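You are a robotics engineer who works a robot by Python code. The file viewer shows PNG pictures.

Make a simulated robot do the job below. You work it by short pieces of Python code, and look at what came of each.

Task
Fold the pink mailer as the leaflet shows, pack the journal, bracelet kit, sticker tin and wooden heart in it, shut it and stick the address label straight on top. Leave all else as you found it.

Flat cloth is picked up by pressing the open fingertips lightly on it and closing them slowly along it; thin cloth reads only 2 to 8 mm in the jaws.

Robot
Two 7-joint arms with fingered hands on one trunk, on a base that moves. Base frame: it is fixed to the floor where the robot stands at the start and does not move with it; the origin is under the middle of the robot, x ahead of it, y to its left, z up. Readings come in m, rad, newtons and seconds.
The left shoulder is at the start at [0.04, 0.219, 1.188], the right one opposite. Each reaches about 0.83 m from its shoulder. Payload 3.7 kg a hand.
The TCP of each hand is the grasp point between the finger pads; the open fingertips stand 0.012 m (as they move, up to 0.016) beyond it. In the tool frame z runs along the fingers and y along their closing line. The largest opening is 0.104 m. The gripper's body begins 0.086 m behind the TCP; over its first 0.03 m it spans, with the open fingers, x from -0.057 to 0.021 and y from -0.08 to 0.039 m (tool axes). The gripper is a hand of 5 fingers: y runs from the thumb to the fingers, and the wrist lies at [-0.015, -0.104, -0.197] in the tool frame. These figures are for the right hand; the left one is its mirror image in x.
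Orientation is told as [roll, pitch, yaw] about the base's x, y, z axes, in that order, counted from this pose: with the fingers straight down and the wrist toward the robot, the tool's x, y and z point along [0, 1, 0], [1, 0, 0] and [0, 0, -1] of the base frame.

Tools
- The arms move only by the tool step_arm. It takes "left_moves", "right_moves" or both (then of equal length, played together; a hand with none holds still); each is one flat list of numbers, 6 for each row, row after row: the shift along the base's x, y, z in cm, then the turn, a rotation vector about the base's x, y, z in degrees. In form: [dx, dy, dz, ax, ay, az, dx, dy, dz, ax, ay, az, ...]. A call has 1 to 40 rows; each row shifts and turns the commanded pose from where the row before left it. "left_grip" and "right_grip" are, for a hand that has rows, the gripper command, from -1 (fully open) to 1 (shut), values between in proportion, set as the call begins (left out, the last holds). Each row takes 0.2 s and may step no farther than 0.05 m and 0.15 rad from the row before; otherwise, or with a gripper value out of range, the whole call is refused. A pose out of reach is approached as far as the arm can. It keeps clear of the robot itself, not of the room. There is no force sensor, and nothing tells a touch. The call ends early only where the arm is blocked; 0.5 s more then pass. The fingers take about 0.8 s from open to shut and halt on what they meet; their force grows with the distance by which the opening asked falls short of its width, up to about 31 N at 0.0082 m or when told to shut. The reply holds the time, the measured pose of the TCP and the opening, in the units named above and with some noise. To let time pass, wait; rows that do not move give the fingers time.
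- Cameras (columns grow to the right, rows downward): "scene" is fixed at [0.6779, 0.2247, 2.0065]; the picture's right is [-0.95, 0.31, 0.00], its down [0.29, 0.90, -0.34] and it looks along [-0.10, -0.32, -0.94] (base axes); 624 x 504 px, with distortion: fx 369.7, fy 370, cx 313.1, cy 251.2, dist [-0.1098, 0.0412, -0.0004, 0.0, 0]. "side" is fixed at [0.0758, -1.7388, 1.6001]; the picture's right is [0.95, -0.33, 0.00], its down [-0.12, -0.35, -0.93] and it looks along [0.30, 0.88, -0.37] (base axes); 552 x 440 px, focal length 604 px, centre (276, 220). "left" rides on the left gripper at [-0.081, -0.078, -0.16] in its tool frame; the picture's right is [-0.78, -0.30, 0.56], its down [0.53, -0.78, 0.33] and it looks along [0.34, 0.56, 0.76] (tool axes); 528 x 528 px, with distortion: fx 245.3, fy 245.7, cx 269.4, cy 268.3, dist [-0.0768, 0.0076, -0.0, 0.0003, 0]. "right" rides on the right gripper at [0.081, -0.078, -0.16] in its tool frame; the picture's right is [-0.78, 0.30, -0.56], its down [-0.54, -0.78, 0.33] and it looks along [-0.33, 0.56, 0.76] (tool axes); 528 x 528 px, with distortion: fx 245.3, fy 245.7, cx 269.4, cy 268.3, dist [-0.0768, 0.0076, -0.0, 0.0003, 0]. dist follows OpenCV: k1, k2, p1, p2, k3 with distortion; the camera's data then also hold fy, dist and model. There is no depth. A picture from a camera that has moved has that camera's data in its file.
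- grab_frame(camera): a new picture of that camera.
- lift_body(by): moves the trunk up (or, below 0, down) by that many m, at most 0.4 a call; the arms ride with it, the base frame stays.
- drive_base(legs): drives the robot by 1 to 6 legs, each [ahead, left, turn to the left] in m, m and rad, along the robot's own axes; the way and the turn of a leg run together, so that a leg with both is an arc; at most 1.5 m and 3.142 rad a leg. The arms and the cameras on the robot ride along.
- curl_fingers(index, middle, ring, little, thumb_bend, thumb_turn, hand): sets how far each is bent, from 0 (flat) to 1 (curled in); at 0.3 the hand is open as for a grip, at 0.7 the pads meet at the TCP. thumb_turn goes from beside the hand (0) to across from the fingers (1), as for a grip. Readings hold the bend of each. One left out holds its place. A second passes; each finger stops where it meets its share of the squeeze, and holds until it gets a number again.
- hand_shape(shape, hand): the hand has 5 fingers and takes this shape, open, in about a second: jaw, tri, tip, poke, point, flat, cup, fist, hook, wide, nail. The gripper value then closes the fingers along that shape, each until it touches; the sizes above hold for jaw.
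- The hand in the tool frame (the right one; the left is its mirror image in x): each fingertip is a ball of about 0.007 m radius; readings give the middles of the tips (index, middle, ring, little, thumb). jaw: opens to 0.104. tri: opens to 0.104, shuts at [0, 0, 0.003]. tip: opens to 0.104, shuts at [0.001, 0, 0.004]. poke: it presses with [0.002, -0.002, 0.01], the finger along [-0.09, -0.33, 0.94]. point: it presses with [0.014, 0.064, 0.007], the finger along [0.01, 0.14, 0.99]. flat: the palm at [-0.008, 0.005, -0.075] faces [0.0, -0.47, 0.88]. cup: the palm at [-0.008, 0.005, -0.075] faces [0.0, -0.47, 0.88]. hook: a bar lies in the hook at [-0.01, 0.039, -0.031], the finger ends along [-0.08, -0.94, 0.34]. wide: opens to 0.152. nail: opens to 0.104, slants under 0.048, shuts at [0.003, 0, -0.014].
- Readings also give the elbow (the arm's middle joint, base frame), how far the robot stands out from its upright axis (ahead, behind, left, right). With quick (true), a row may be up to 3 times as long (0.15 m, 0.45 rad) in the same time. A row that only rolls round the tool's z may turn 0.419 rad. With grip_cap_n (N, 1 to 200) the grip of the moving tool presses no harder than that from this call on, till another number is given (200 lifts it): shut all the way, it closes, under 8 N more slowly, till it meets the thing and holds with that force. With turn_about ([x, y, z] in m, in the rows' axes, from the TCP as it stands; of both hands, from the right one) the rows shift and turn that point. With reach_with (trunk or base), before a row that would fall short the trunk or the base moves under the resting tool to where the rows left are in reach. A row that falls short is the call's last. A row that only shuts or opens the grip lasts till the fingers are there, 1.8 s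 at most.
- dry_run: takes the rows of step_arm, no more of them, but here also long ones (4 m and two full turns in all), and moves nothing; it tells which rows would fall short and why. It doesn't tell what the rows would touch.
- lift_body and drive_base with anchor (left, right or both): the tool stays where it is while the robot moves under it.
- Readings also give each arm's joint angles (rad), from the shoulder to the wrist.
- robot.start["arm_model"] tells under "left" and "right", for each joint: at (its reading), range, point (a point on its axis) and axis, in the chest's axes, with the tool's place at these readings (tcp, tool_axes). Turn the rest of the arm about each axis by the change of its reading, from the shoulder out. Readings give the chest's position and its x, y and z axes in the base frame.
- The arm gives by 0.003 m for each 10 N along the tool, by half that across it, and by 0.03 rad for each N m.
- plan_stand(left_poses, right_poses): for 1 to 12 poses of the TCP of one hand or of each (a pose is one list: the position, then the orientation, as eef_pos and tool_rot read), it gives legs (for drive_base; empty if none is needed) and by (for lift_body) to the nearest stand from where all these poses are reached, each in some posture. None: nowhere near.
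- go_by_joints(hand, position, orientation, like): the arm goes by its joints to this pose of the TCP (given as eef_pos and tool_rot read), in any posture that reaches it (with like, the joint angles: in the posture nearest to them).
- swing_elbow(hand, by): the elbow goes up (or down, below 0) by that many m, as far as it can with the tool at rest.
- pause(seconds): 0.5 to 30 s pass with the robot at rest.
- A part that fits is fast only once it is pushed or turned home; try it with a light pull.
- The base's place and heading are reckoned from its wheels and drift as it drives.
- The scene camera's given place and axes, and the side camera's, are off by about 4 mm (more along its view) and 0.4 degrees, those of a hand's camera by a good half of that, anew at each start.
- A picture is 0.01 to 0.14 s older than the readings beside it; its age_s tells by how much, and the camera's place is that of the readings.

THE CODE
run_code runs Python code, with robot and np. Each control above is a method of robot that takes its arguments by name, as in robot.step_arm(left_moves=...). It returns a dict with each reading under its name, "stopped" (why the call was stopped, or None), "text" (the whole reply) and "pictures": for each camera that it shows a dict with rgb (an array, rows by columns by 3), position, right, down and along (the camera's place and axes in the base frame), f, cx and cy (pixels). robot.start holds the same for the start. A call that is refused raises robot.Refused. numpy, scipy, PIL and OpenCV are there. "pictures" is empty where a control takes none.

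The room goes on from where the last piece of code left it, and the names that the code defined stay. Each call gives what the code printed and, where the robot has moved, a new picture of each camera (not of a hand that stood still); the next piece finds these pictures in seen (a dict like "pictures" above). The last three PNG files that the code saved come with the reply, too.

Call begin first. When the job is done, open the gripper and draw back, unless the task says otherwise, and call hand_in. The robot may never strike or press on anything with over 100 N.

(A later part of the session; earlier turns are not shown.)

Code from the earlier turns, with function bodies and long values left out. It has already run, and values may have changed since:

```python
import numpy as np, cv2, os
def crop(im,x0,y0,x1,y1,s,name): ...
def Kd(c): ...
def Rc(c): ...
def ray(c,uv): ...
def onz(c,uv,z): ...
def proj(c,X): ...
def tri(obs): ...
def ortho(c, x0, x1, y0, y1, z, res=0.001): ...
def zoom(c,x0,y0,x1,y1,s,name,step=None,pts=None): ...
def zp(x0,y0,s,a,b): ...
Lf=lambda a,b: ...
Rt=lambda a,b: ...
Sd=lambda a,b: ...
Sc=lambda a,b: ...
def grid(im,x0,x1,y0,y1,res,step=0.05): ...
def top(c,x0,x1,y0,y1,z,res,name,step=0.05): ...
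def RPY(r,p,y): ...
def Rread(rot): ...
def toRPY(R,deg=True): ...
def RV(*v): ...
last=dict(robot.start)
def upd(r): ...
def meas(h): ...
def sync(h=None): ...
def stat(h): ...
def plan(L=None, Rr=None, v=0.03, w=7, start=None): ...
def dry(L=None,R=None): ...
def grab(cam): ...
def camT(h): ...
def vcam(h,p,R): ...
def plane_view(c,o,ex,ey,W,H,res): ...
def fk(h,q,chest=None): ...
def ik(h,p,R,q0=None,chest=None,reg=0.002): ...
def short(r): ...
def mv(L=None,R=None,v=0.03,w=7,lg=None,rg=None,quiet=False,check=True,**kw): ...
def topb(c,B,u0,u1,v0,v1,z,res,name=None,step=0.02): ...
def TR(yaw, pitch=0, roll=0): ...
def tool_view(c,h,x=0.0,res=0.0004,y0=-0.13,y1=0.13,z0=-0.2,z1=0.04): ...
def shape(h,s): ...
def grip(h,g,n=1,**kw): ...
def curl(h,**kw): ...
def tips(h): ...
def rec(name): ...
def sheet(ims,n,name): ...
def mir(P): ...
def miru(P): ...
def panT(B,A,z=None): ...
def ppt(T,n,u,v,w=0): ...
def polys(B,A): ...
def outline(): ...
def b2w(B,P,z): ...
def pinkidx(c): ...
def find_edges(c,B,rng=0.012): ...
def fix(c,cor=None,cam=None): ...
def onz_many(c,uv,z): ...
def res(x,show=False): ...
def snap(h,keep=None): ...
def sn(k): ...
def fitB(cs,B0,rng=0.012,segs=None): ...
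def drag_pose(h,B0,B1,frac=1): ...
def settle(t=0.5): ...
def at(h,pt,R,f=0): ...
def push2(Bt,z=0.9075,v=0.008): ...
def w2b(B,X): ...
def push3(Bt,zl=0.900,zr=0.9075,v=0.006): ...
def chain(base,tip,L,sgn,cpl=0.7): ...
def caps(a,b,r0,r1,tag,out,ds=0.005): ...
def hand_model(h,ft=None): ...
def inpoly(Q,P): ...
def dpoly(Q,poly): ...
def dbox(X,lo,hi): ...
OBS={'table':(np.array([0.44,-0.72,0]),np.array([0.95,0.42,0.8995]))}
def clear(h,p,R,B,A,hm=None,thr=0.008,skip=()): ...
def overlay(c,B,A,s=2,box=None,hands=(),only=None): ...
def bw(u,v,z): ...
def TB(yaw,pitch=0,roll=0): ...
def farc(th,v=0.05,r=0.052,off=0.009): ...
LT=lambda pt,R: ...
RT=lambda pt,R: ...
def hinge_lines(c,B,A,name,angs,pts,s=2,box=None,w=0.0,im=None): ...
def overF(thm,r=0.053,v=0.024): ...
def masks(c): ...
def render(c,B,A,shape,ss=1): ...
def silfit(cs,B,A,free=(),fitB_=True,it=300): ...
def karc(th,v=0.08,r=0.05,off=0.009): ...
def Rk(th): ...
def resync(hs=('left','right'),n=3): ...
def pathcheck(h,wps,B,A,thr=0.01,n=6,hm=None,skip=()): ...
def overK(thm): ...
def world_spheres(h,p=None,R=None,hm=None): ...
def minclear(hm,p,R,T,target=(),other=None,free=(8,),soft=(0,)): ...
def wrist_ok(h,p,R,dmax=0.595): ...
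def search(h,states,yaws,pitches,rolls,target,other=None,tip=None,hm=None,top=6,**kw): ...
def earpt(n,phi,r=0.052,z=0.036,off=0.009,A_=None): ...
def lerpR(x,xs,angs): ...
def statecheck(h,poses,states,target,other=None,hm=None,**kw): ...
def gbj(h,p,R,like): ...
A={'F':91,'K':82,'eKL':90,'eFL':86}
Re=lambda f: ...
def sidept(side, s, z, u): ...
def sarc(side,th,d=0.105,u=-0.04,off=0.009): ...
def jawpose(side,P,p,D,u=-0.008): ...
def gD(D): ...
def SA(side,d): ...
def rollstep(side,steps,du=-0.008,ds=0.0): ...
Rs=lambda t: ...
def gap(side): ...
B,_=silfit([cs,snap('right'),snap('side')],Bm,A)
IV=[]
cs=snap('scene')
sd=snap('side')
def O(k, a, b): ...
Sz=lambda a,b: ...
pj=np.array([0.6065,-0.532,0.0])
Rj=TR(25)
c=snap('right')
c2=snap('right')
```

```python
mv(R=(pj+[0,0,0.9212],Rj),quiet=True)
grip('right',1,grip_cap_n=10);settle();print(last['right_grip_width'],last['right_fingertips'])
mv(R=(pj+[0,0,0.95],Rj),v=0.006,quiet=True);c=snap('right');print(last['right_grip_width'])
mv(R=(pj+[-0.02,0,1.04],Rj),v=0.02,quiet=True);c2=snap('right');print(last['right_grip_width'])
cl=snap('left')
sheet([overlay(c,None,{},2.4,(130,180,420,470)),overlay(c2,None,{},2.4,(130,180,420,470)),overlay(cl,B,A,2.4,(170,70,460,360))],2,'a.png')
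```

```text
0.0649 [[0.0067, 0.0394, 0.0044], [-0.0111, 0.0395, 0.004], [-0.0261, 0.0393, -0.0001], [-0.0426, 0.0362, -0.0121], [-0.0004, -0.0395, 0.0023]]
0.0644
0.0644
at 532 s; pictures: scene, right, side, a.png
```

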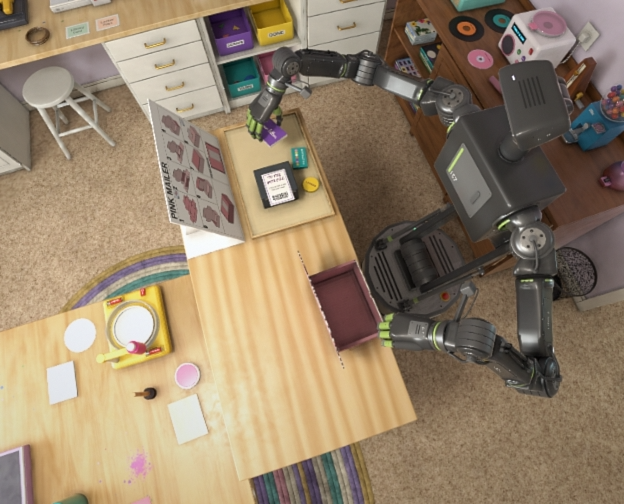

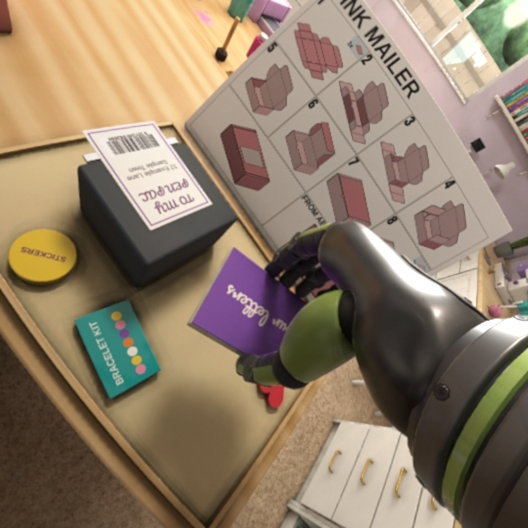

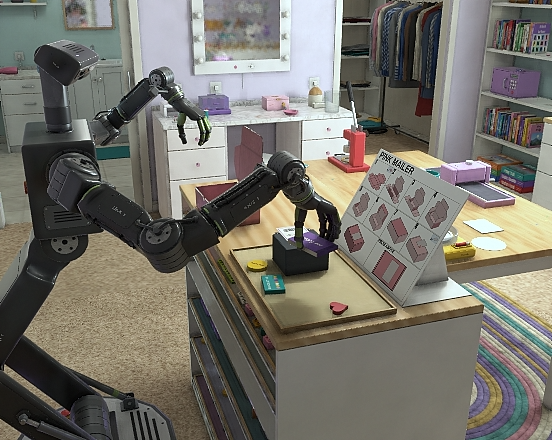

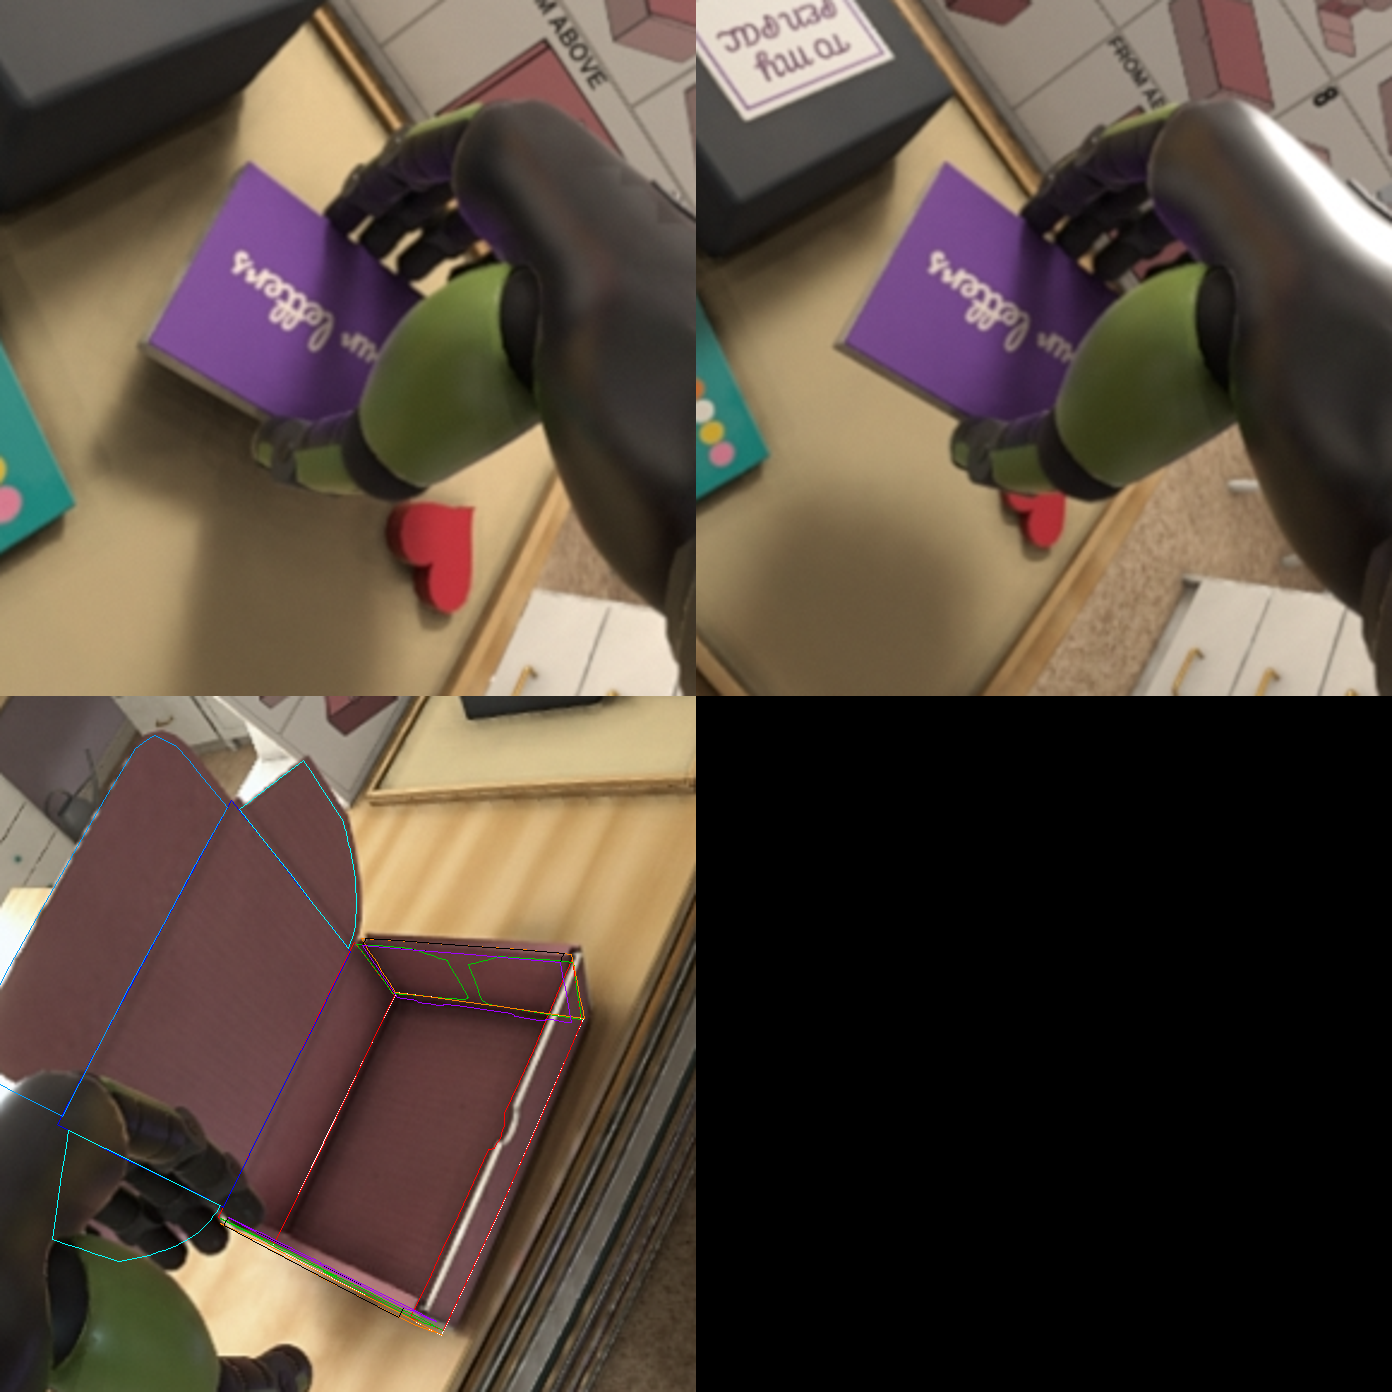

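```python
import inspect
print(stat('left')); print(stat('right'))
print(B, A)
cs=[snap('scene'),snap('left'),snap('right'),snap('side')]
from PIL import Image
Image.fromarray(cs[0]['rgb']).save('s0.png')
Image.fromarray(cs[1]['rgb']).save('s1.png')
Image.fromarray(cs[2]['rgb']).save('s2.png')
```

```text
left pos [0.4507 0.1791 1.1213] rpy [  0.2   0.1 -34.7] err mm [-0.4 -0.4  0.6] deg [-0.  0. -0.] w 0.0396 elb [0.1849, 0.3826, 1.1328]
None
right pos [ 0.5865 -0.53    1.0392] rpy [ 0.1  0.1 25. ] err mm [ 0.   2.  -0.8] deg [0.  0.1 0. ] w 0.0644 elb [0.2331, -0.6131, 1.1117]
None
[np.float64(0.5311045290326005), np.float64(0.06145332267559224), np.float64(2.0725218508030845)] {'F': 88, 'K': 86, 'eKL': 90, 'eFL': 90, 'eKR': 90, 'eFR': 90, 'oR': 90, 'sR': 90, 'iR': 90, 'oL': 90, 'sL': 90, 'iL': 90}
at 532 s; pictures: s0.png, s1.png, s2.png
```

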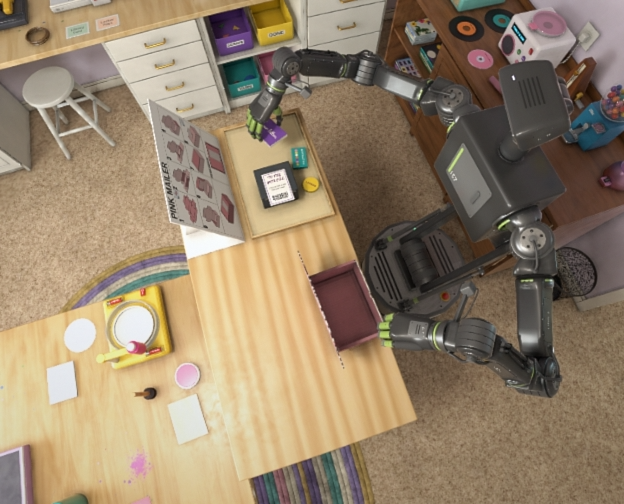

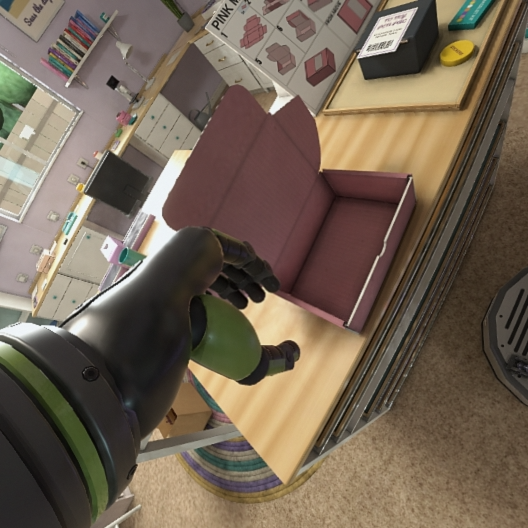

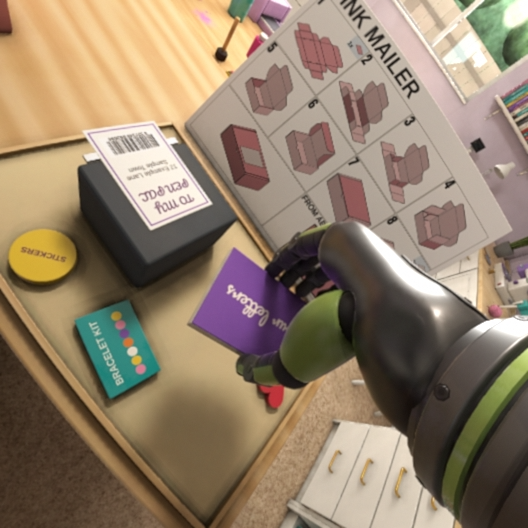

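```python
o1=overlay(cs[1],B,A,s=3,box=(150,70,440,350))
o2=overlay(cs[0],B,A,s=6,box=(280,235,410,380))
print(type(o1))
sheet([o1,o2],2,'o.png')
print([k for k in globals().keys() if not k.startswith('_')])
print(silfit(cs[:2],B,A,free=('K','F')))
```

```text
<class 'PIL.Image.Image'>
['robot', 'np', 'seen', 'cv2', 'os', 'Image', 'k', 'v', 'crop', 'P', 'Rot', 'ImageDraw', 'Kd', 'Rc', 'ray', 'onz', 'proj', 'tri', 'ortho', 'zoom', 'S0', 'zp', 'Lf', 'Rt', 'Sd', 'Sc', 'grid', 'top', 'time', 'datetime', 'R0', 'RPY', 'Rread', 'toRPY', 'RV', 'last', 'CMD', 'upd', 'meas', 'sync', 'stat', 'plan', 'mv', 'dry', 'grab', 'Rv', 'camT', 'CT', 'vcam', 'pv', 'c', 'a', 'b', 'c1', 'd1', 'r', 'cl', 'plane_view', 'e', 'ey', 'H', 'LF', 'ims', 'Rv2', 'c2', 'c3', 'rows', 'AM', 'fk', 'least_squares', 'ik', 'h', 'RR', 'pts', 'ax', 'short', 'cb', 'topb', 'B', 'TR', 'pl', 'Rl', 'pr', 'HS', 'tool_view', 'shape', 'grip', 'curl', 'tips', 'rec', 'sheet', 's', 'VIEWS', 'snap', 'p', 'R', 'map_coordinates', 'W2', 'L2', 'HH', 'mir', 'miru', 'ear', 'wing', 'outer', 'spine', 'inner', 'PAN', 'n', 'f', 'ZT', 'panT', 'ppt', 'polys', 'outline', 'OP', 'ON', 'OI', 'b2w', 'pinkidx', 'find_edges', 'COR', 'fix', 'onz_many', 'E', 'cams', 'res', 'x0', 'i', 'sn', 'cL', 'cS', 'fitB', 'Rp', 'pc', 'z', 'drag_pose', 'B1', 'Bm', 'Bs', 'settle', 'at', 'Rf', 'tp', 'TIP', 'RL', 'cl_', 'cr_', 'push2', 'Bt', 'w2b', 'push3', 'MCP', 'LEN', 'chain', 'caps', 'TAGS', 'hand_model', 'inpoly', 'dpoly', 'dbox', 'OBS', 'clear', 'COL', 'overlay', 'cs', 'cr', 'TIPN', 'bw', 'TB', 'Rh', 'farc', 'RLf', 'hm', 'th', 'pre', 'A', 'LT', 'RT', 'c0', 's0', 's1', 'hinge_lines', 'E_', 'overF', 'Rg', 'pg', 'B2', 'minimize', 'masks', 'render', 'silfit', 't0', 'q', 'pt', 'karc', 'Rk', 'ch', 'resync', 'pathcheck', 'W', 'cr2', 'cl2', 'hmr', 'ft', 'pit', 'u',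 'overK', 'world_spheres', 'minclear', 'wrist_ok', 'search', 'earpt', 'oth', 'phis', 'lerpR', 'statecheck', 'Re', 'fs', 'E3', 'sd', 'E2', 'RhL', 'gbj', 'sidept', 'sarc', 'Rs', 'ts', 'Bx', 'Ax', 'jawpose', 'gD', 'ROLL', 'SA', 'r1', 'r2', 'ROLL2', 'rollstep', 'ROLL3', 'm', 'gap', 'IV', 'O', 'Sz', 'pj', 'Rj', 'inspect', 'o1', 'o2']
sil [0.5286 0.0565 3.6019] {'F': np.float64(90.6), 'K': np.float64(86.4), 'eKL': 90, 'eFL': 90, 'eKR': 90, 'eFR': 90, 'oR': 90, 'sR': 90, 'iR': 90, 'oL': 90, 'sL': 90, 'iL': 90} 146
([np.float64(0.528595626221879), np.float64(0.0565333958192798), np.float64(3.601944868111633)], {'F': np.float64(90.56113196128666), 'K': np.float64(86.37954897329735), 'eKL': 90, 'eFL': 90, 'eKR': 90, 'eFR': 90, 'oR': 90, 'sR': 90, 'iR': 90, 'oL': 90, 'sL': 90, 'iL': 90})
at 532 s; pictures: o.png
```

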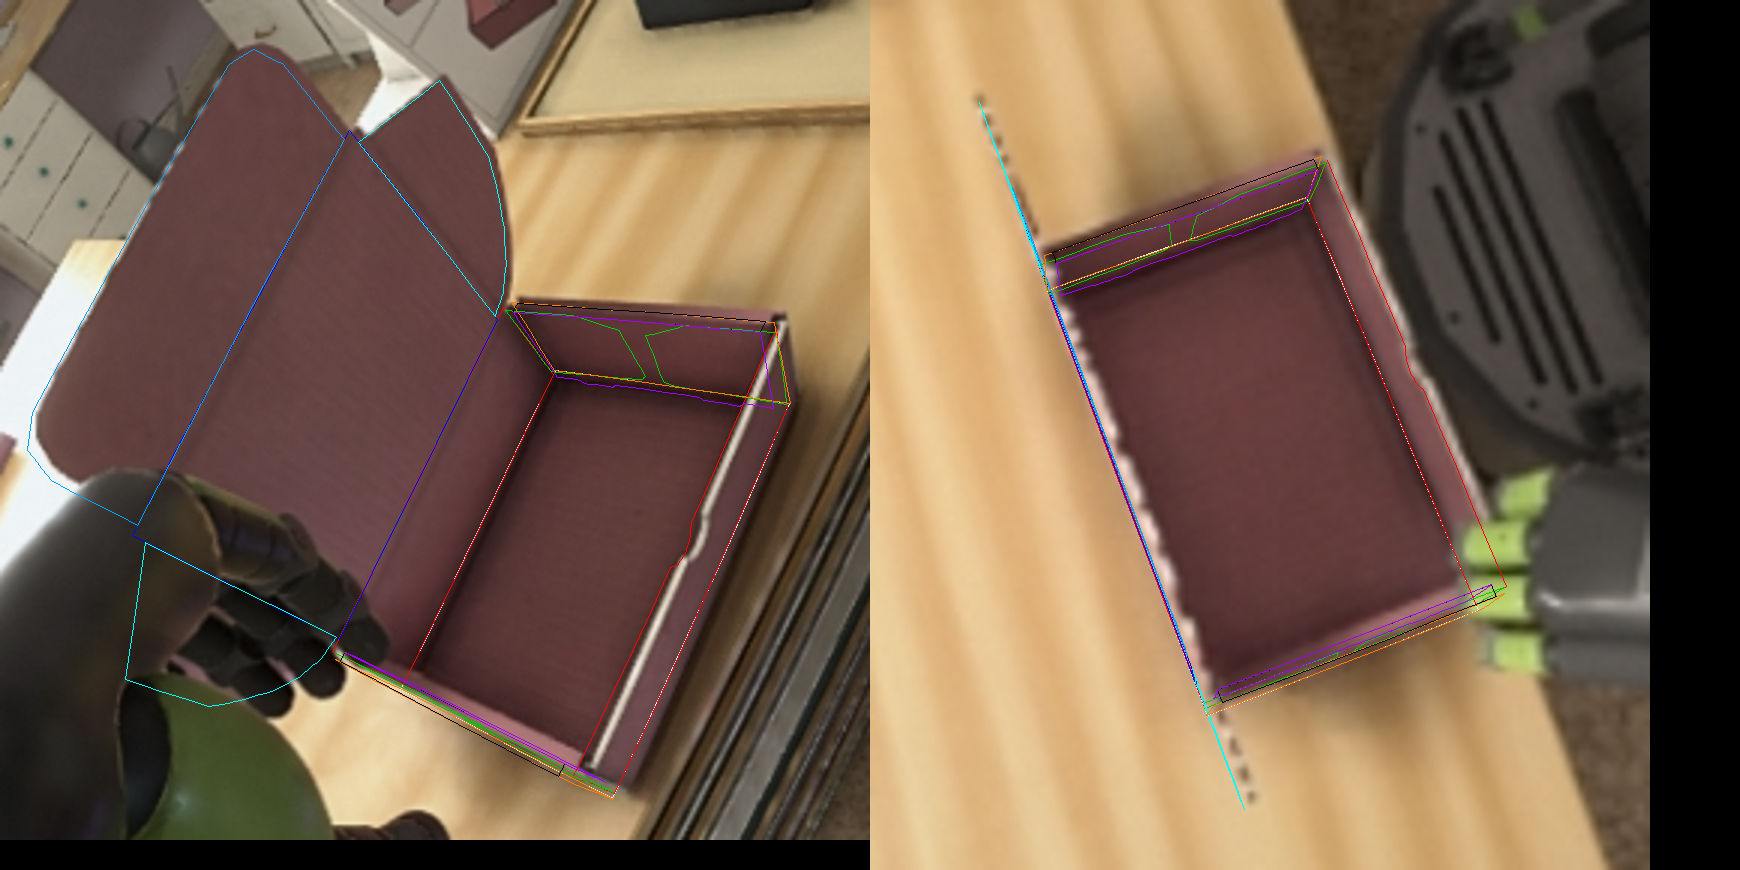

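```python
Bn,An=silfit([cs[1]],B,A,free=('K','F'))
B=[0.528,0.058,2.8]
o1=overlay(cs[1],B,A,s=3,box=(150,70,440,350))
sheet([o1],1,'o.png')
p,R=meas('right')
top(cs[2],p[0]-0.08,p[0]+0.08,p[1]-0.08,p[1]+0.08,p[2]-0.001,0.0002,'t.png',step=0.02)
print(p,tips('right'))
```

```text
sil [0.5293 0.0566 3.5464] {'F': np.float64(88.2), 'K': np.float64(86.6), 'eKL': 90, 'eFL': 90, 'eKR': 90, 'eFR': 90, 'oR': 90, 'sR': 90, 'iR': 90, 'oL': 90, 'sL': 90, 'iL': 90} 138
[ 0.5865 -0.53    1.0392] [[ 0.6194 -0.5073  1.0348]
 [ 0.627  -0.5233  1.0351]
 [ 0.6322 -0.5383  1.0387]
 [ 0.6373 -0.5533  1.0512]
 [ 0.5509 -0.5471  1.0369]]
at 532 s; pictures: o.png, t.png
```

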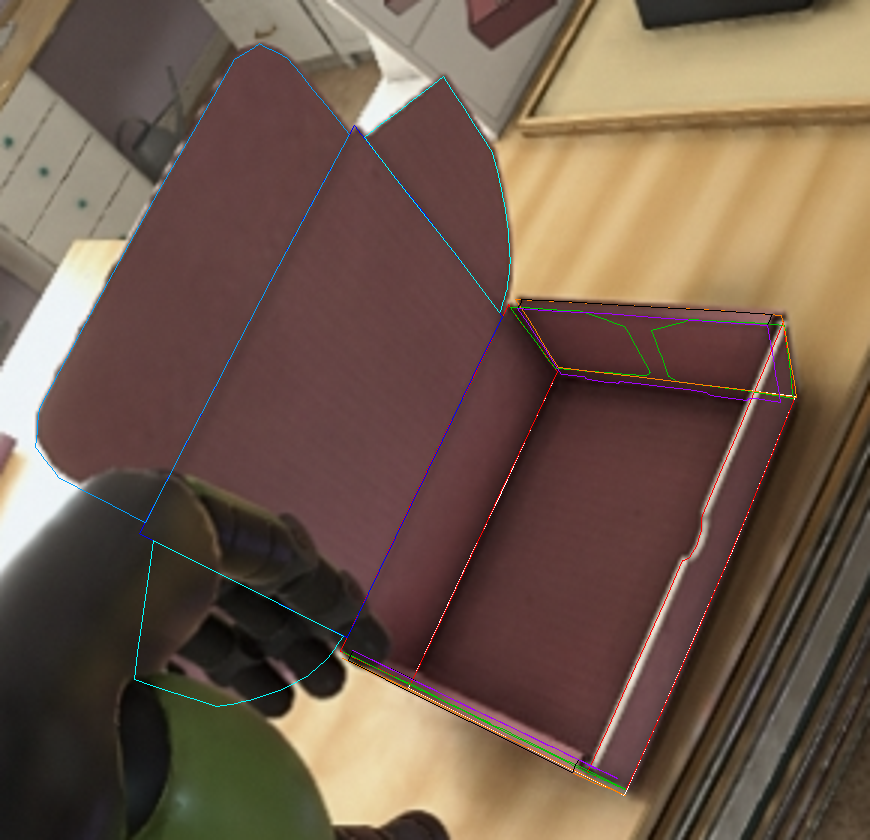

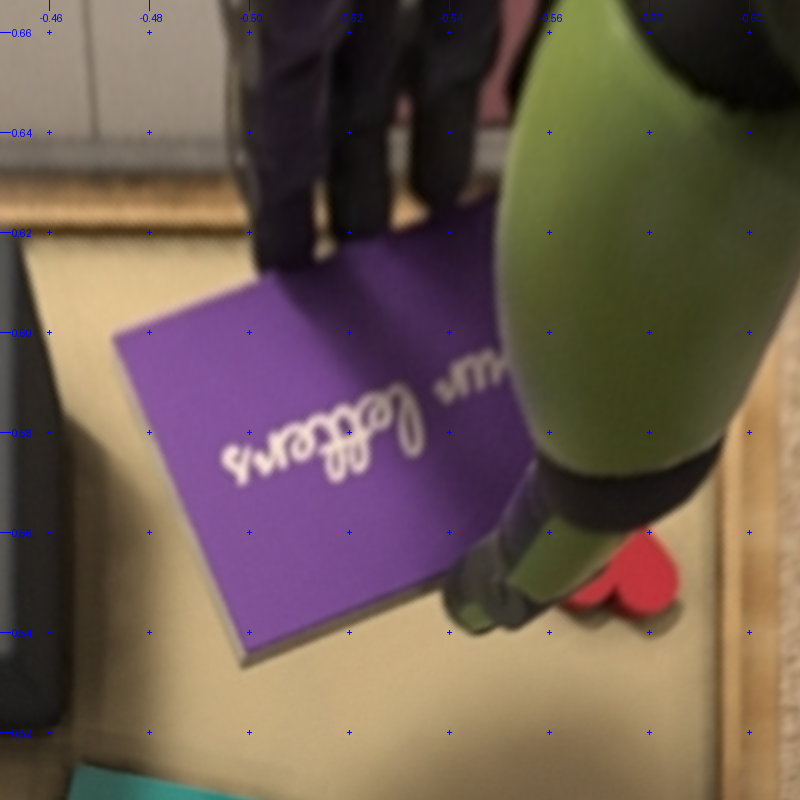

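```python
hmJ=hand_model('right')
pj=bw(-0.006,0.0435,0.14); Rj=TB(1.5)
W=[(np.array([0.50,-0.45,1.05]),TR(15)),(np.array([0.50,-0.15,1.05]),Rj),(bw(-0.015,0.0435,0.14),Rj)]
print(pathcheck('right',W+[(bw(-0.006,0.0435,0.08),Rj),(bw(-0.006,0.0435,0.014),Rj)],B,A))
print(dry(R=W+[(bw(-0.006,0.0435,0.014),Rj)]))
print(dry(L=(np.array([0.45,0.29,1.12]),TR(-35))))
```

```text
right near: {(4, 'base', 'index'): 7.0, (4, 'base', 'middle'): 6.6, (4, 'base', 'itip'): 2.6, (4, 'base', 'mtip'): 3.0, (4, 'base', 'rtip'): 6.6, (4, 'base', 'ttip'): 4.7, (4, 'table', 'index'): 10.0, (4, 'table', 'middle'): 9.6, (4, 'table', 'itip'): 5.6, (4, 'table', 'mtip'): 6.0, (4, 'table', 'rtip'): 9.6, (4, 'table', 'ttip'): 7.7}
{(4, 'base', 'index'): 7.0, (4, 'base', 'middle'): 6.6, (4, 'base', 'itip'): 2.6, (4, 'base', 'mtip'): 3.0, (4, 'base', 'rtip'): 6.6, (4, 'base', 'ttip'): 4.7, (4, 'table', 'index'): 10.0, (4, 'table', 'middle'): 9.6, (4, 'table', 'itip'): 5.6, (4, 'table', 'mtip'): 6.0, (4, 'table', 'rtip'): 9.6, (4, 'table', 'ttip'): 7.7}
every row is in reach
right fingertips at the last pose, as now bent (base frame): [[0.56, 0.112, 0.912], [0.561, 0.095, 0.912], [0.561, 0.079, 0.916], [0.56, 0.063, 0.928], [0.481, 0.1, 0.913]]
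{'stopped': None, 'text': 'every row is in reach\nright fingertips at the last pose, as now bent (base frame): [[0.56, 0.112, 0.912], [0.561, 0.095, 0.912], [0.561, 0.079, 0.916], [0.56, 0.063, 0.928], [0.481, 0.1, 0.913]]', 'every row is in reach': '', 'right fingertips at the last pose, as now bent (base frame)': [[0.56, 0.112, 0.912], [0.561, 0.095, 0.912], [0.561, 0.079, 0.916], [0.56, 0.063, 0.928], [0.481, 0.1, 0.913]], 'pictures': {}}
every row is in reach
left fingertips at the last pose, as now bent (base frame): [[0.469, 0.27, 1.116], [0.479, 0.284, 1.116], [0.49, 0.297, 1.12], [0.498, 0.308, 1.132], [0.426, 0.308, 1.117]]
{'stopped': None, 'text': 'every row is in reach\nleft fingertips at the last pose, as now bent (base frame): [[0.469, 0.27, 1.116], [0.479, 0.284, 1.116], [0.49, 0.297, 1.12], [0.498, 0.308, 1.132], [0.426, 0.308, 1.117]]', 'every row is in reach': '', 'left fingertips at the last pose, as now bent (base frame)': [[0.469, 0.27, 1.116], [0.479, 0.284, 1.116], [0.49, 0.297, 1.12], [0.498, 0.308, 1.132], [0.426, 0.308, 1.117]], 'pictures': {}}
at 532 s; pictures: scene, side
```

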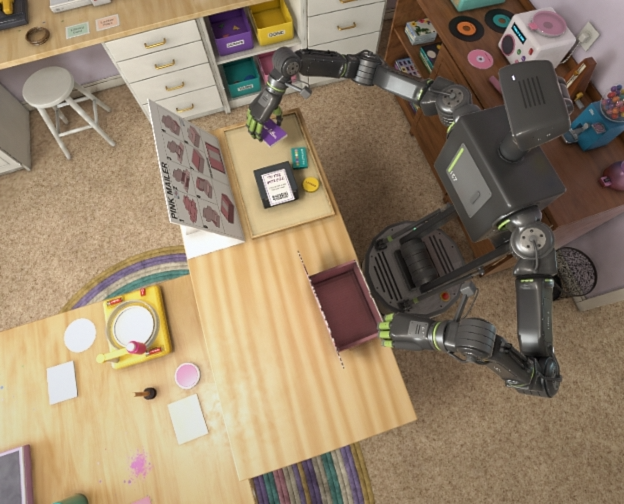

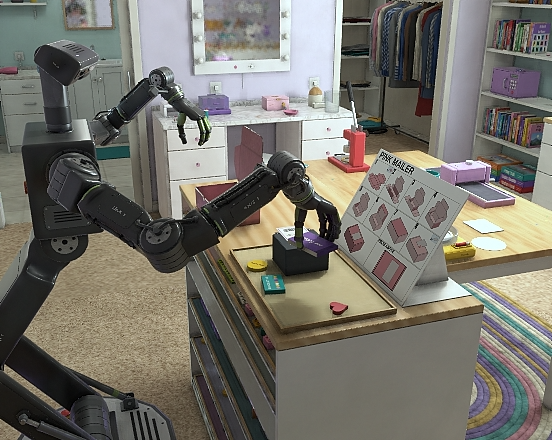

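```python
mv(L=(np.array([0.45,0.33,1.12]),TR(-35)))
mv(R=W)
cs=[snap('scene'),snap('left'),snap('right')]
sheet([overlay(cs[2],B,A,s=2),overlay(cs[1],B,A,s=2)],2,'o.png')
print(last.get('chest_pos'))
```

```text
left pos [0.4502 0.3327 1.1209] rpy [ -0.1  -0.1 -34.6] err mm [0.2 2.7 0.9] deg [-0.1 -0.   0.4] w 0.0396 elb [0.126, 0.4057, 1.1533]
right pos [0.5102 0.103  1.0425] rpy [-0.1 -0.1  4.4] err mm [-0.7  2.3  0. ] deg [-0.  -0.1  0.1] w 0.0643 elb [0.3585, -0.2103, 1.2186]
None
at 539 s; pictures: scene, right, left, side
```

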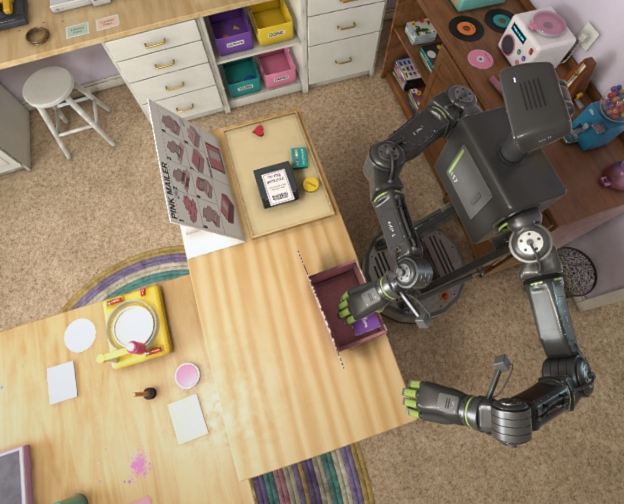

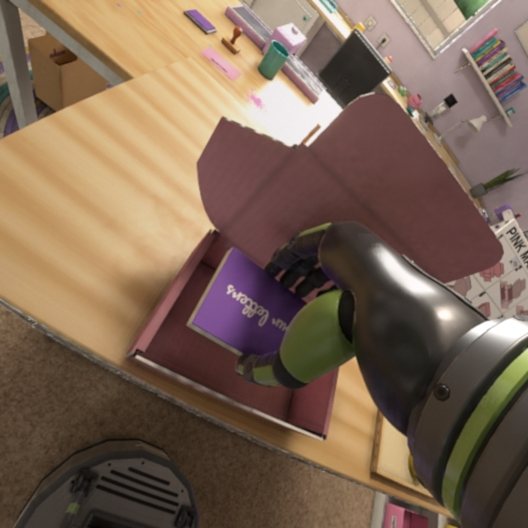

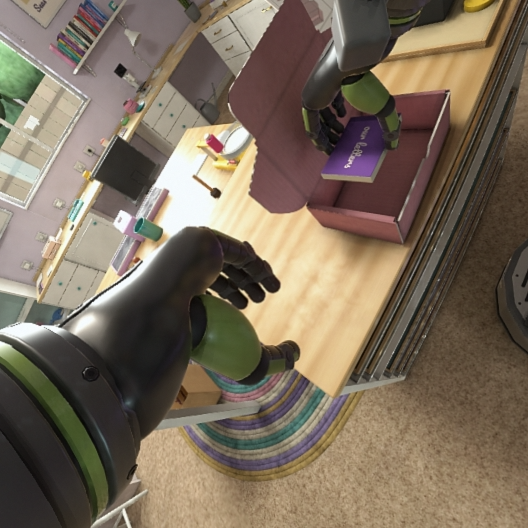

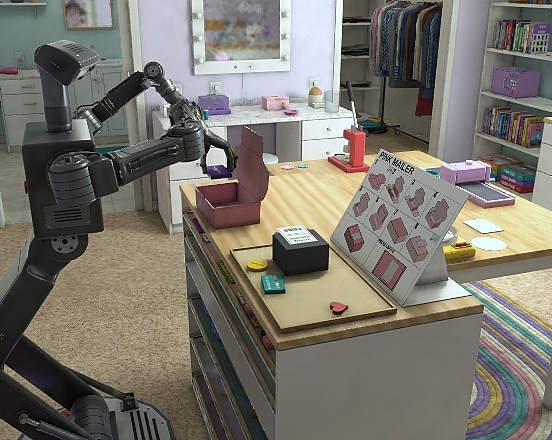

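```python
silfit(cs[1:],B,A,free=('K',))
sheet([overlay(cs[2],B,A,s=3,box=(110,80,400,450)),overlay(cs[1],B,A,s=3,box=(220,0,470,260))],2,'o.png')
```

```text
sil [0.5328 0.0561 3.2909] {'F': 88, 'K': np.float64(87.4), 'eKL': 90, 'eFL': 90, 'eKR': 90, 'eFR': 90, 'oR': 90, 'sR': 90, 'iR': 90, 'oL': 90, 'sL': 90, 'iL': 90} 118
at 539 s; pictures: o.png
```

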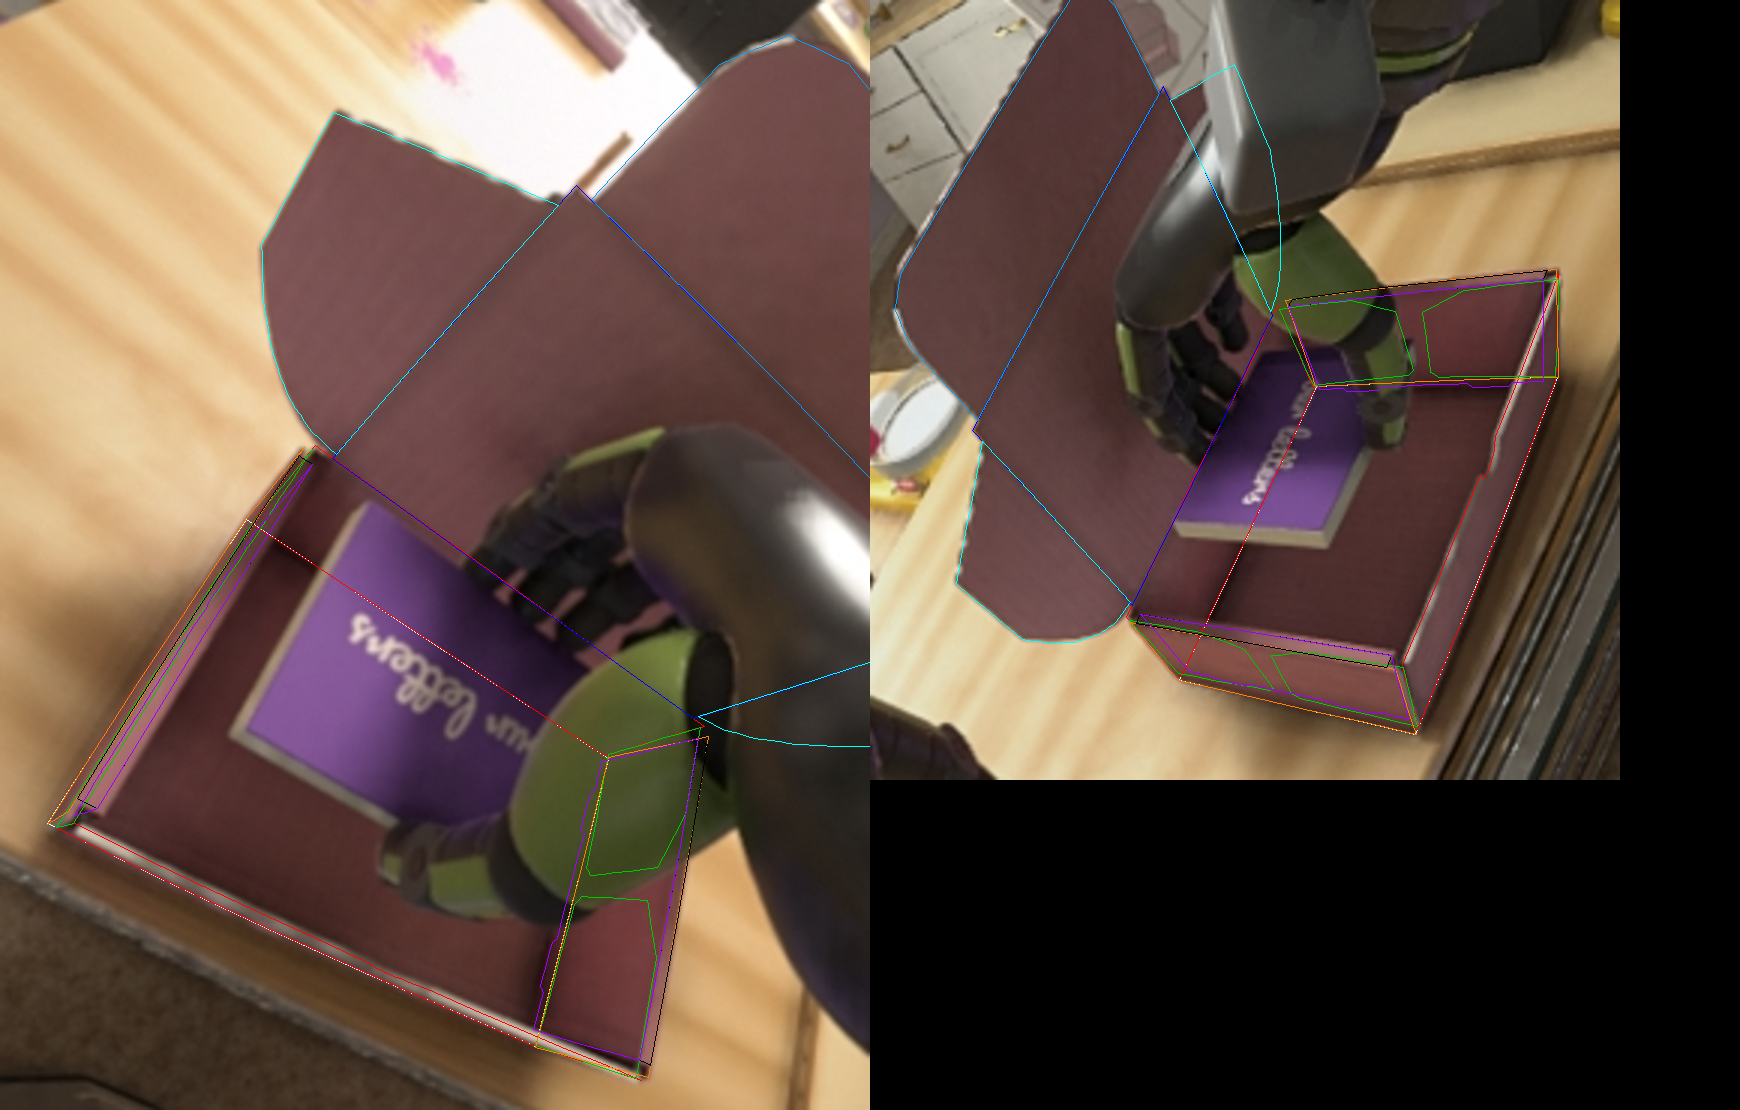

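```python
B=[0.529,0.0575,2.9]
Rj=TB(1.5)
mv(R=[(bw(-0.006,0.041,0.09),Rj),(bw(-0.006,0.041,0.022),Rj)],v=0.02)
cs=[snap('scene'),snap('left'),snap('right')]
sheet([overlay(cs[2],B,A,s=2),overlay(cs[1],B,A,s=3,box=(220,0,470,260))],2,'o.png')
```

```text
right pos [0.5219 0.1013 0.9246] rpy [-0.1 -0.1  4.4] err mm [1.  3.2 0.1] deg [-0.  -0.1  0. ] w 0.066 elb [0.3572, -0.2143, 1.1478]
at 542 s; pictures: scene, right, side
```

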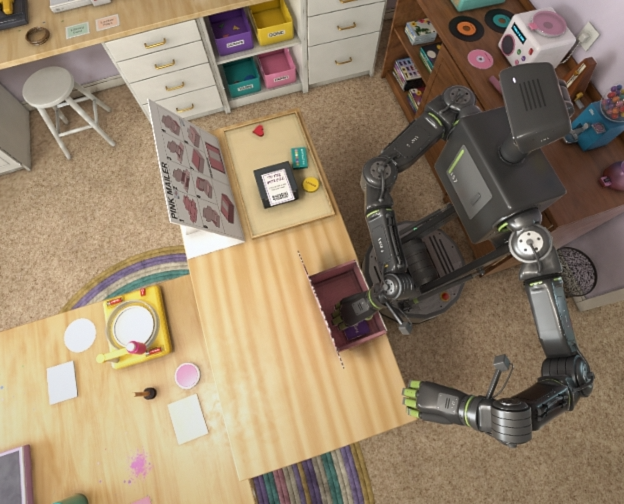

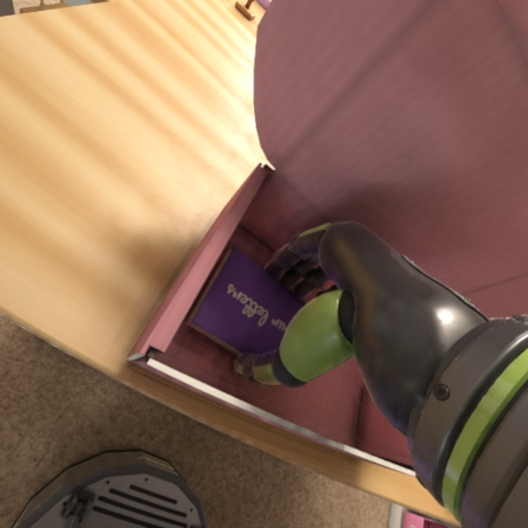

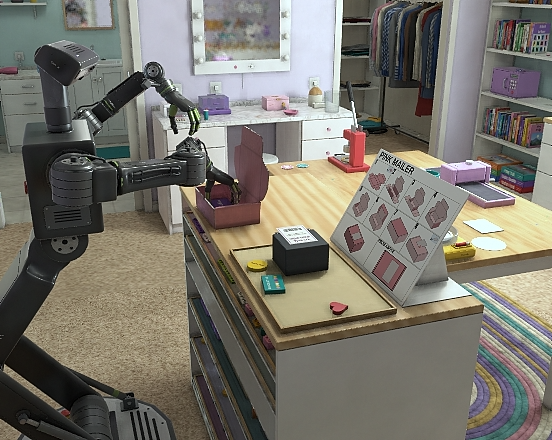

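```python
mv(R=(bw(-0.006,0.040,0.0138),Rj),v=0.005)
settle(0.5); stat('right')
grip('right',-0.5,3)
stat('right')
mv(R=[(bw(-0.008,0.040,0.06),Rj),(bw(-0.02,0.030,0.15),Rj)],v=0.02)
cs=[snap('scene'),snap('left'),snap('right')]
sheet([overlay(cs[2],B,A,s=2),overlay(cs[1],B,A,s=3,box=(220,0,470,260))],2,'o.png')
```

```text
right pos [0.5214 0.0991 0.9165] rpy [-0.1 -0.2  4.5] err mm [0.4 2.  0.2] deg [-0.1 -0.2  0.1] w 0.0661 elb [0.358, -0.2121, 1.1402]
right pos [0.5215 0.0991 0.9165] rpy [-0.1 -0.1  4.5] err mm [0.5 2.  0.2] deg [-0.1 -0.1  0.1] w 0.0661 elb [0.358, -0.2121, 1.1402]
right pos [0.5221 0.0993 0.9169] rpy [-0.1 -0.1  4.4] err mm [1.1 2.2 0.6] deg [-0.  -0.1  0. ] w 0.0786 elb [0.3549, -0.2126, 1.1355]
right pos [0.5071 0.0882 1.0527] rpy [-0.1 -0.1  4.4] err mm [-0.4  1.8  0.2] deg [-0.  -0.1  0. ] w 0.0786 elb [0.3609, -0.2281, 1.2256]
at 547 s; pictures: scene, right, side
```

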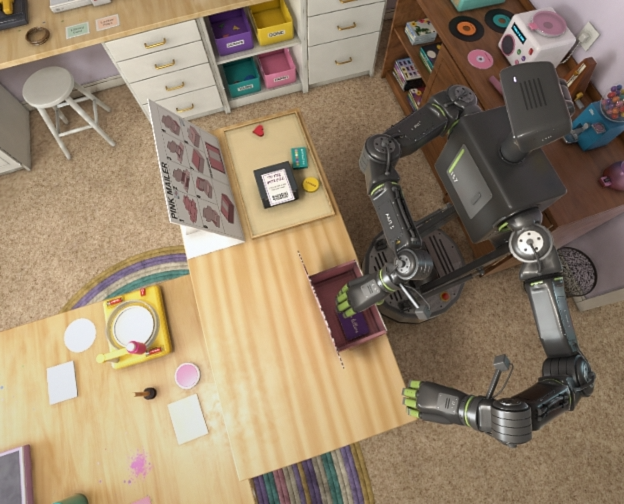

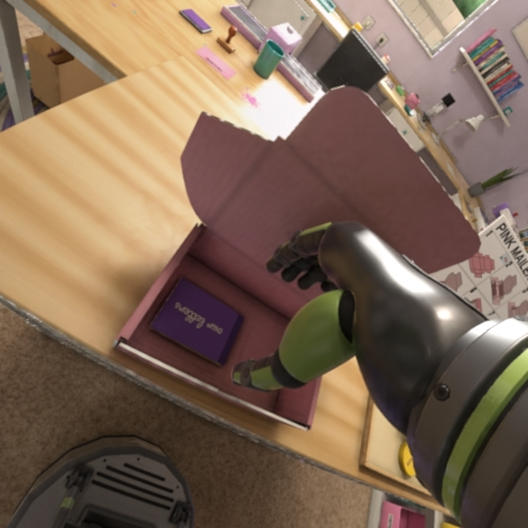

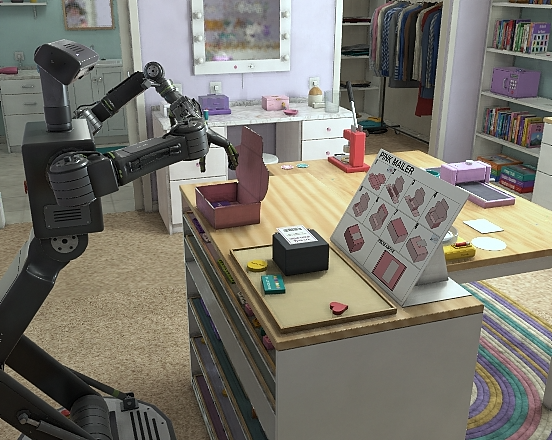

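```python
def rowsv(): pass
Rk_=TR(-10.5)
pk=np.array([0.508,-0.475,0.9212])
W=[(np.array([0.50,-0.15,1.06]),TR(0)),(np.array([0.50,-0.45,1.06]),Rk_),(pk+[0,0,0.07],Rk_)]
pathcheck('right',W,B,A)
mv(R=W,rg=-0.2)
c=snap('right')
top(c,0.44,0.58,-0.54,-0.32,0.920,0.00025,'t.png',step=0.02)
pathcheck('right',[(pk,Rk_)],B,A);
```

```text
right near: {}
right pos [ 0.5082 -0.4714  0.9918] rpy [ -0.3   0.1 -10.4] err mm [0.2 3.6 0.6] deg [-0.3  0.1  0.1] w 0.0626 elb [0.1713, -0.6501, 1.1741]
right near: {(0, 'rimF', 'thumb'): -1.7, (0, 'rimF', 'ttip'): -1.3, (0, 'tray', 'index'): 5.6, (0, 'tray', 'middle'): 4.8, (0, 'tray', 'ring'): 9.4, (0, 'tray', 'thumb'): 8.7, (0, 'tray', 'itip'): 1.3, (0, 'tray', 'mtip'): 1.3, (0, 'tray', 'rtip'): 5.1, (0, 'tray', 'ttip'): 2.3}
at 552 s; pictures: scene, right, side, t.png
```

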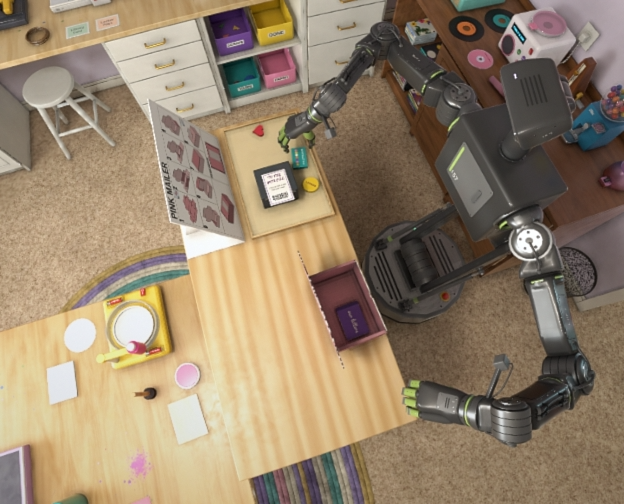

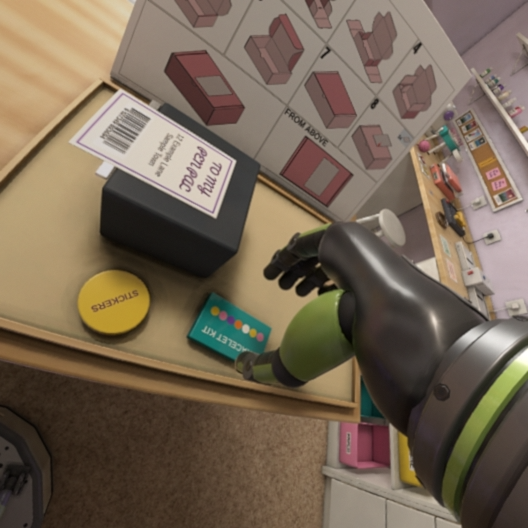

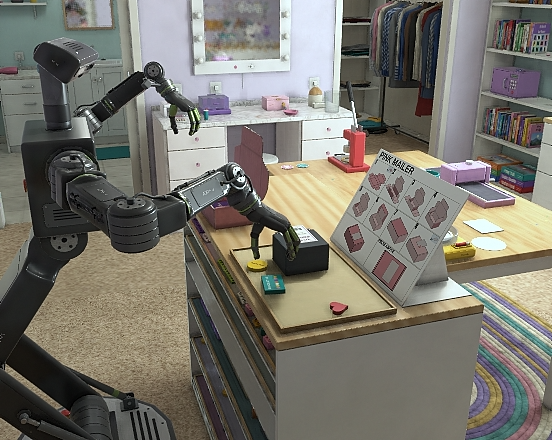

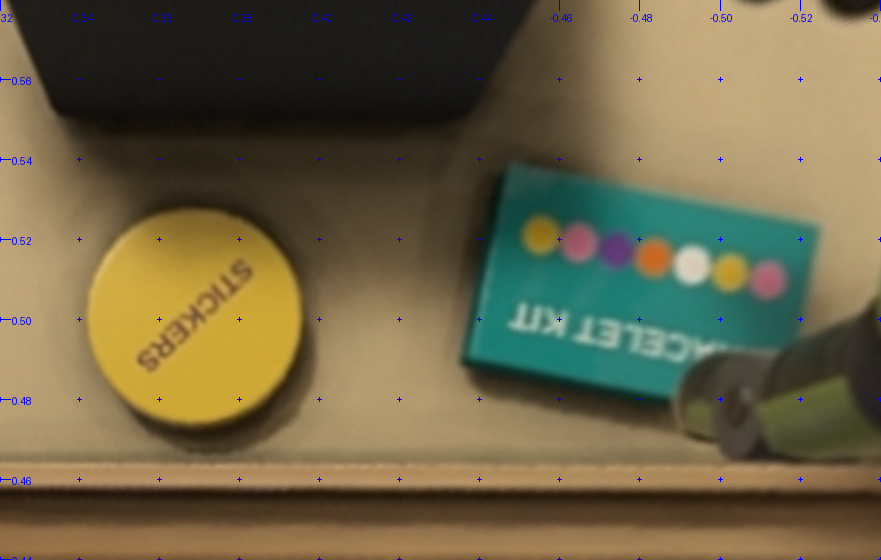

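```python
Rk_=TR(-11.5)
pk=np.array([0.5092,-0.4745,0.9212])
grip('right',-0.12,2)
mv(R=(pk+[0,-0.002,0.022],Rk_),v=0.015)
settle(0.4); stat('right'); print(tips('right'))
c=snap('right')
zoom(c,160,220,360,420,4,'z.png')
```

```text
right pos [ 0.5088 -0.4735  0.943 ] rpy [  0.1   0.2 -11.4] err mm [-0.4  3.  -0.2] deg [0.1 0.1 0.1] w 0.0583 elb [0.1721, -0.6494, 1.1644]
Traceback (most recent call last):
  File "code94", line 5, in <module>
    settle(0.4); stat('right'); print(tips('right'))
    ~~~~~~^^^^^
  File "code18", line 3, in settle
    return upd(robot.pause(seconds=t))
               ~~~~~~~~~~~^^^^^^^^^^^
Refused: 0.4 is not a number from 0.5 to 30
at 554 s; pictures: scene, right, side
```

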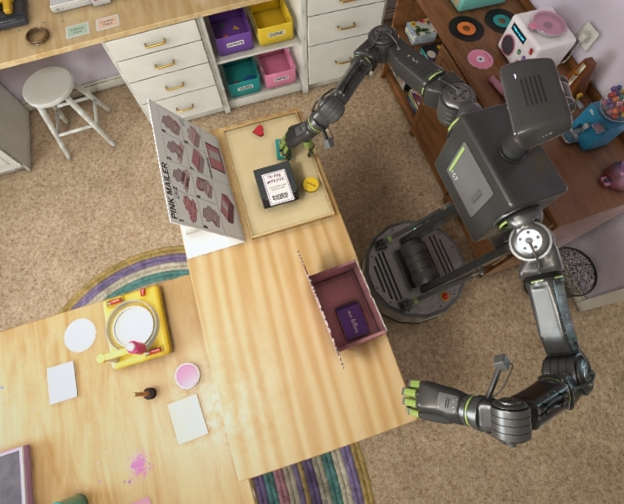

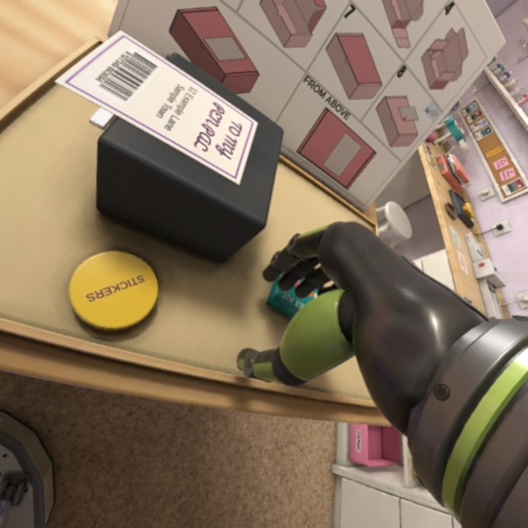

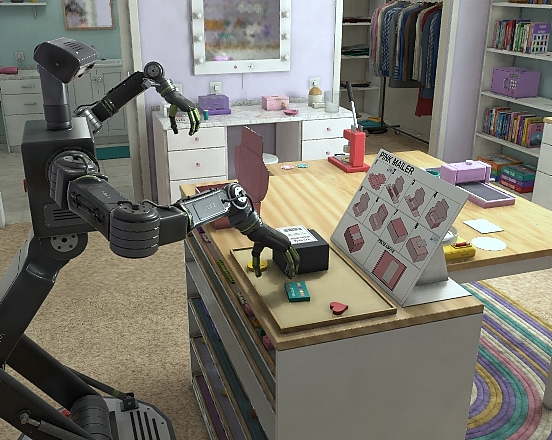

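```python
c_prev=c
c_low=snap('right')
print(tips('right'))
mv(R=(np.array([0.50,-0.475,1.0]),Rk_),v=0.02)
c=snap('right'); sd_=snap('side')
top(c,0.44,0.64,-0.58,-0.32,0.920,0.00025,'t.png',step=0.02)
zoom(sd_,235,235,365,325,8,'z.png')
zoom(c_low,40,200,360,420,4,'z2.png')
```

```text
[[ 0.5455 -0.475   0.9389]
 [ 0.5417 -0.4914  0.9388]
 [ 0.5397 -0.5074  0.9431]
 [ 0.5385 -0.5232  0.9548]
 [ 0.4729 -0.466   0.9403]]
right pos [ 0.5014 -0.4718  1.0008] rpy [  0.1   0.2 -11.4] err mm [1.4 3.2 0.8] deg [0.1 0.1 0.1] w 0.0583 elb [0.1656, -0.6482, 1.1747]
at 555 s; pictures: scene, right, side, t.png, z.png, z2.png
```

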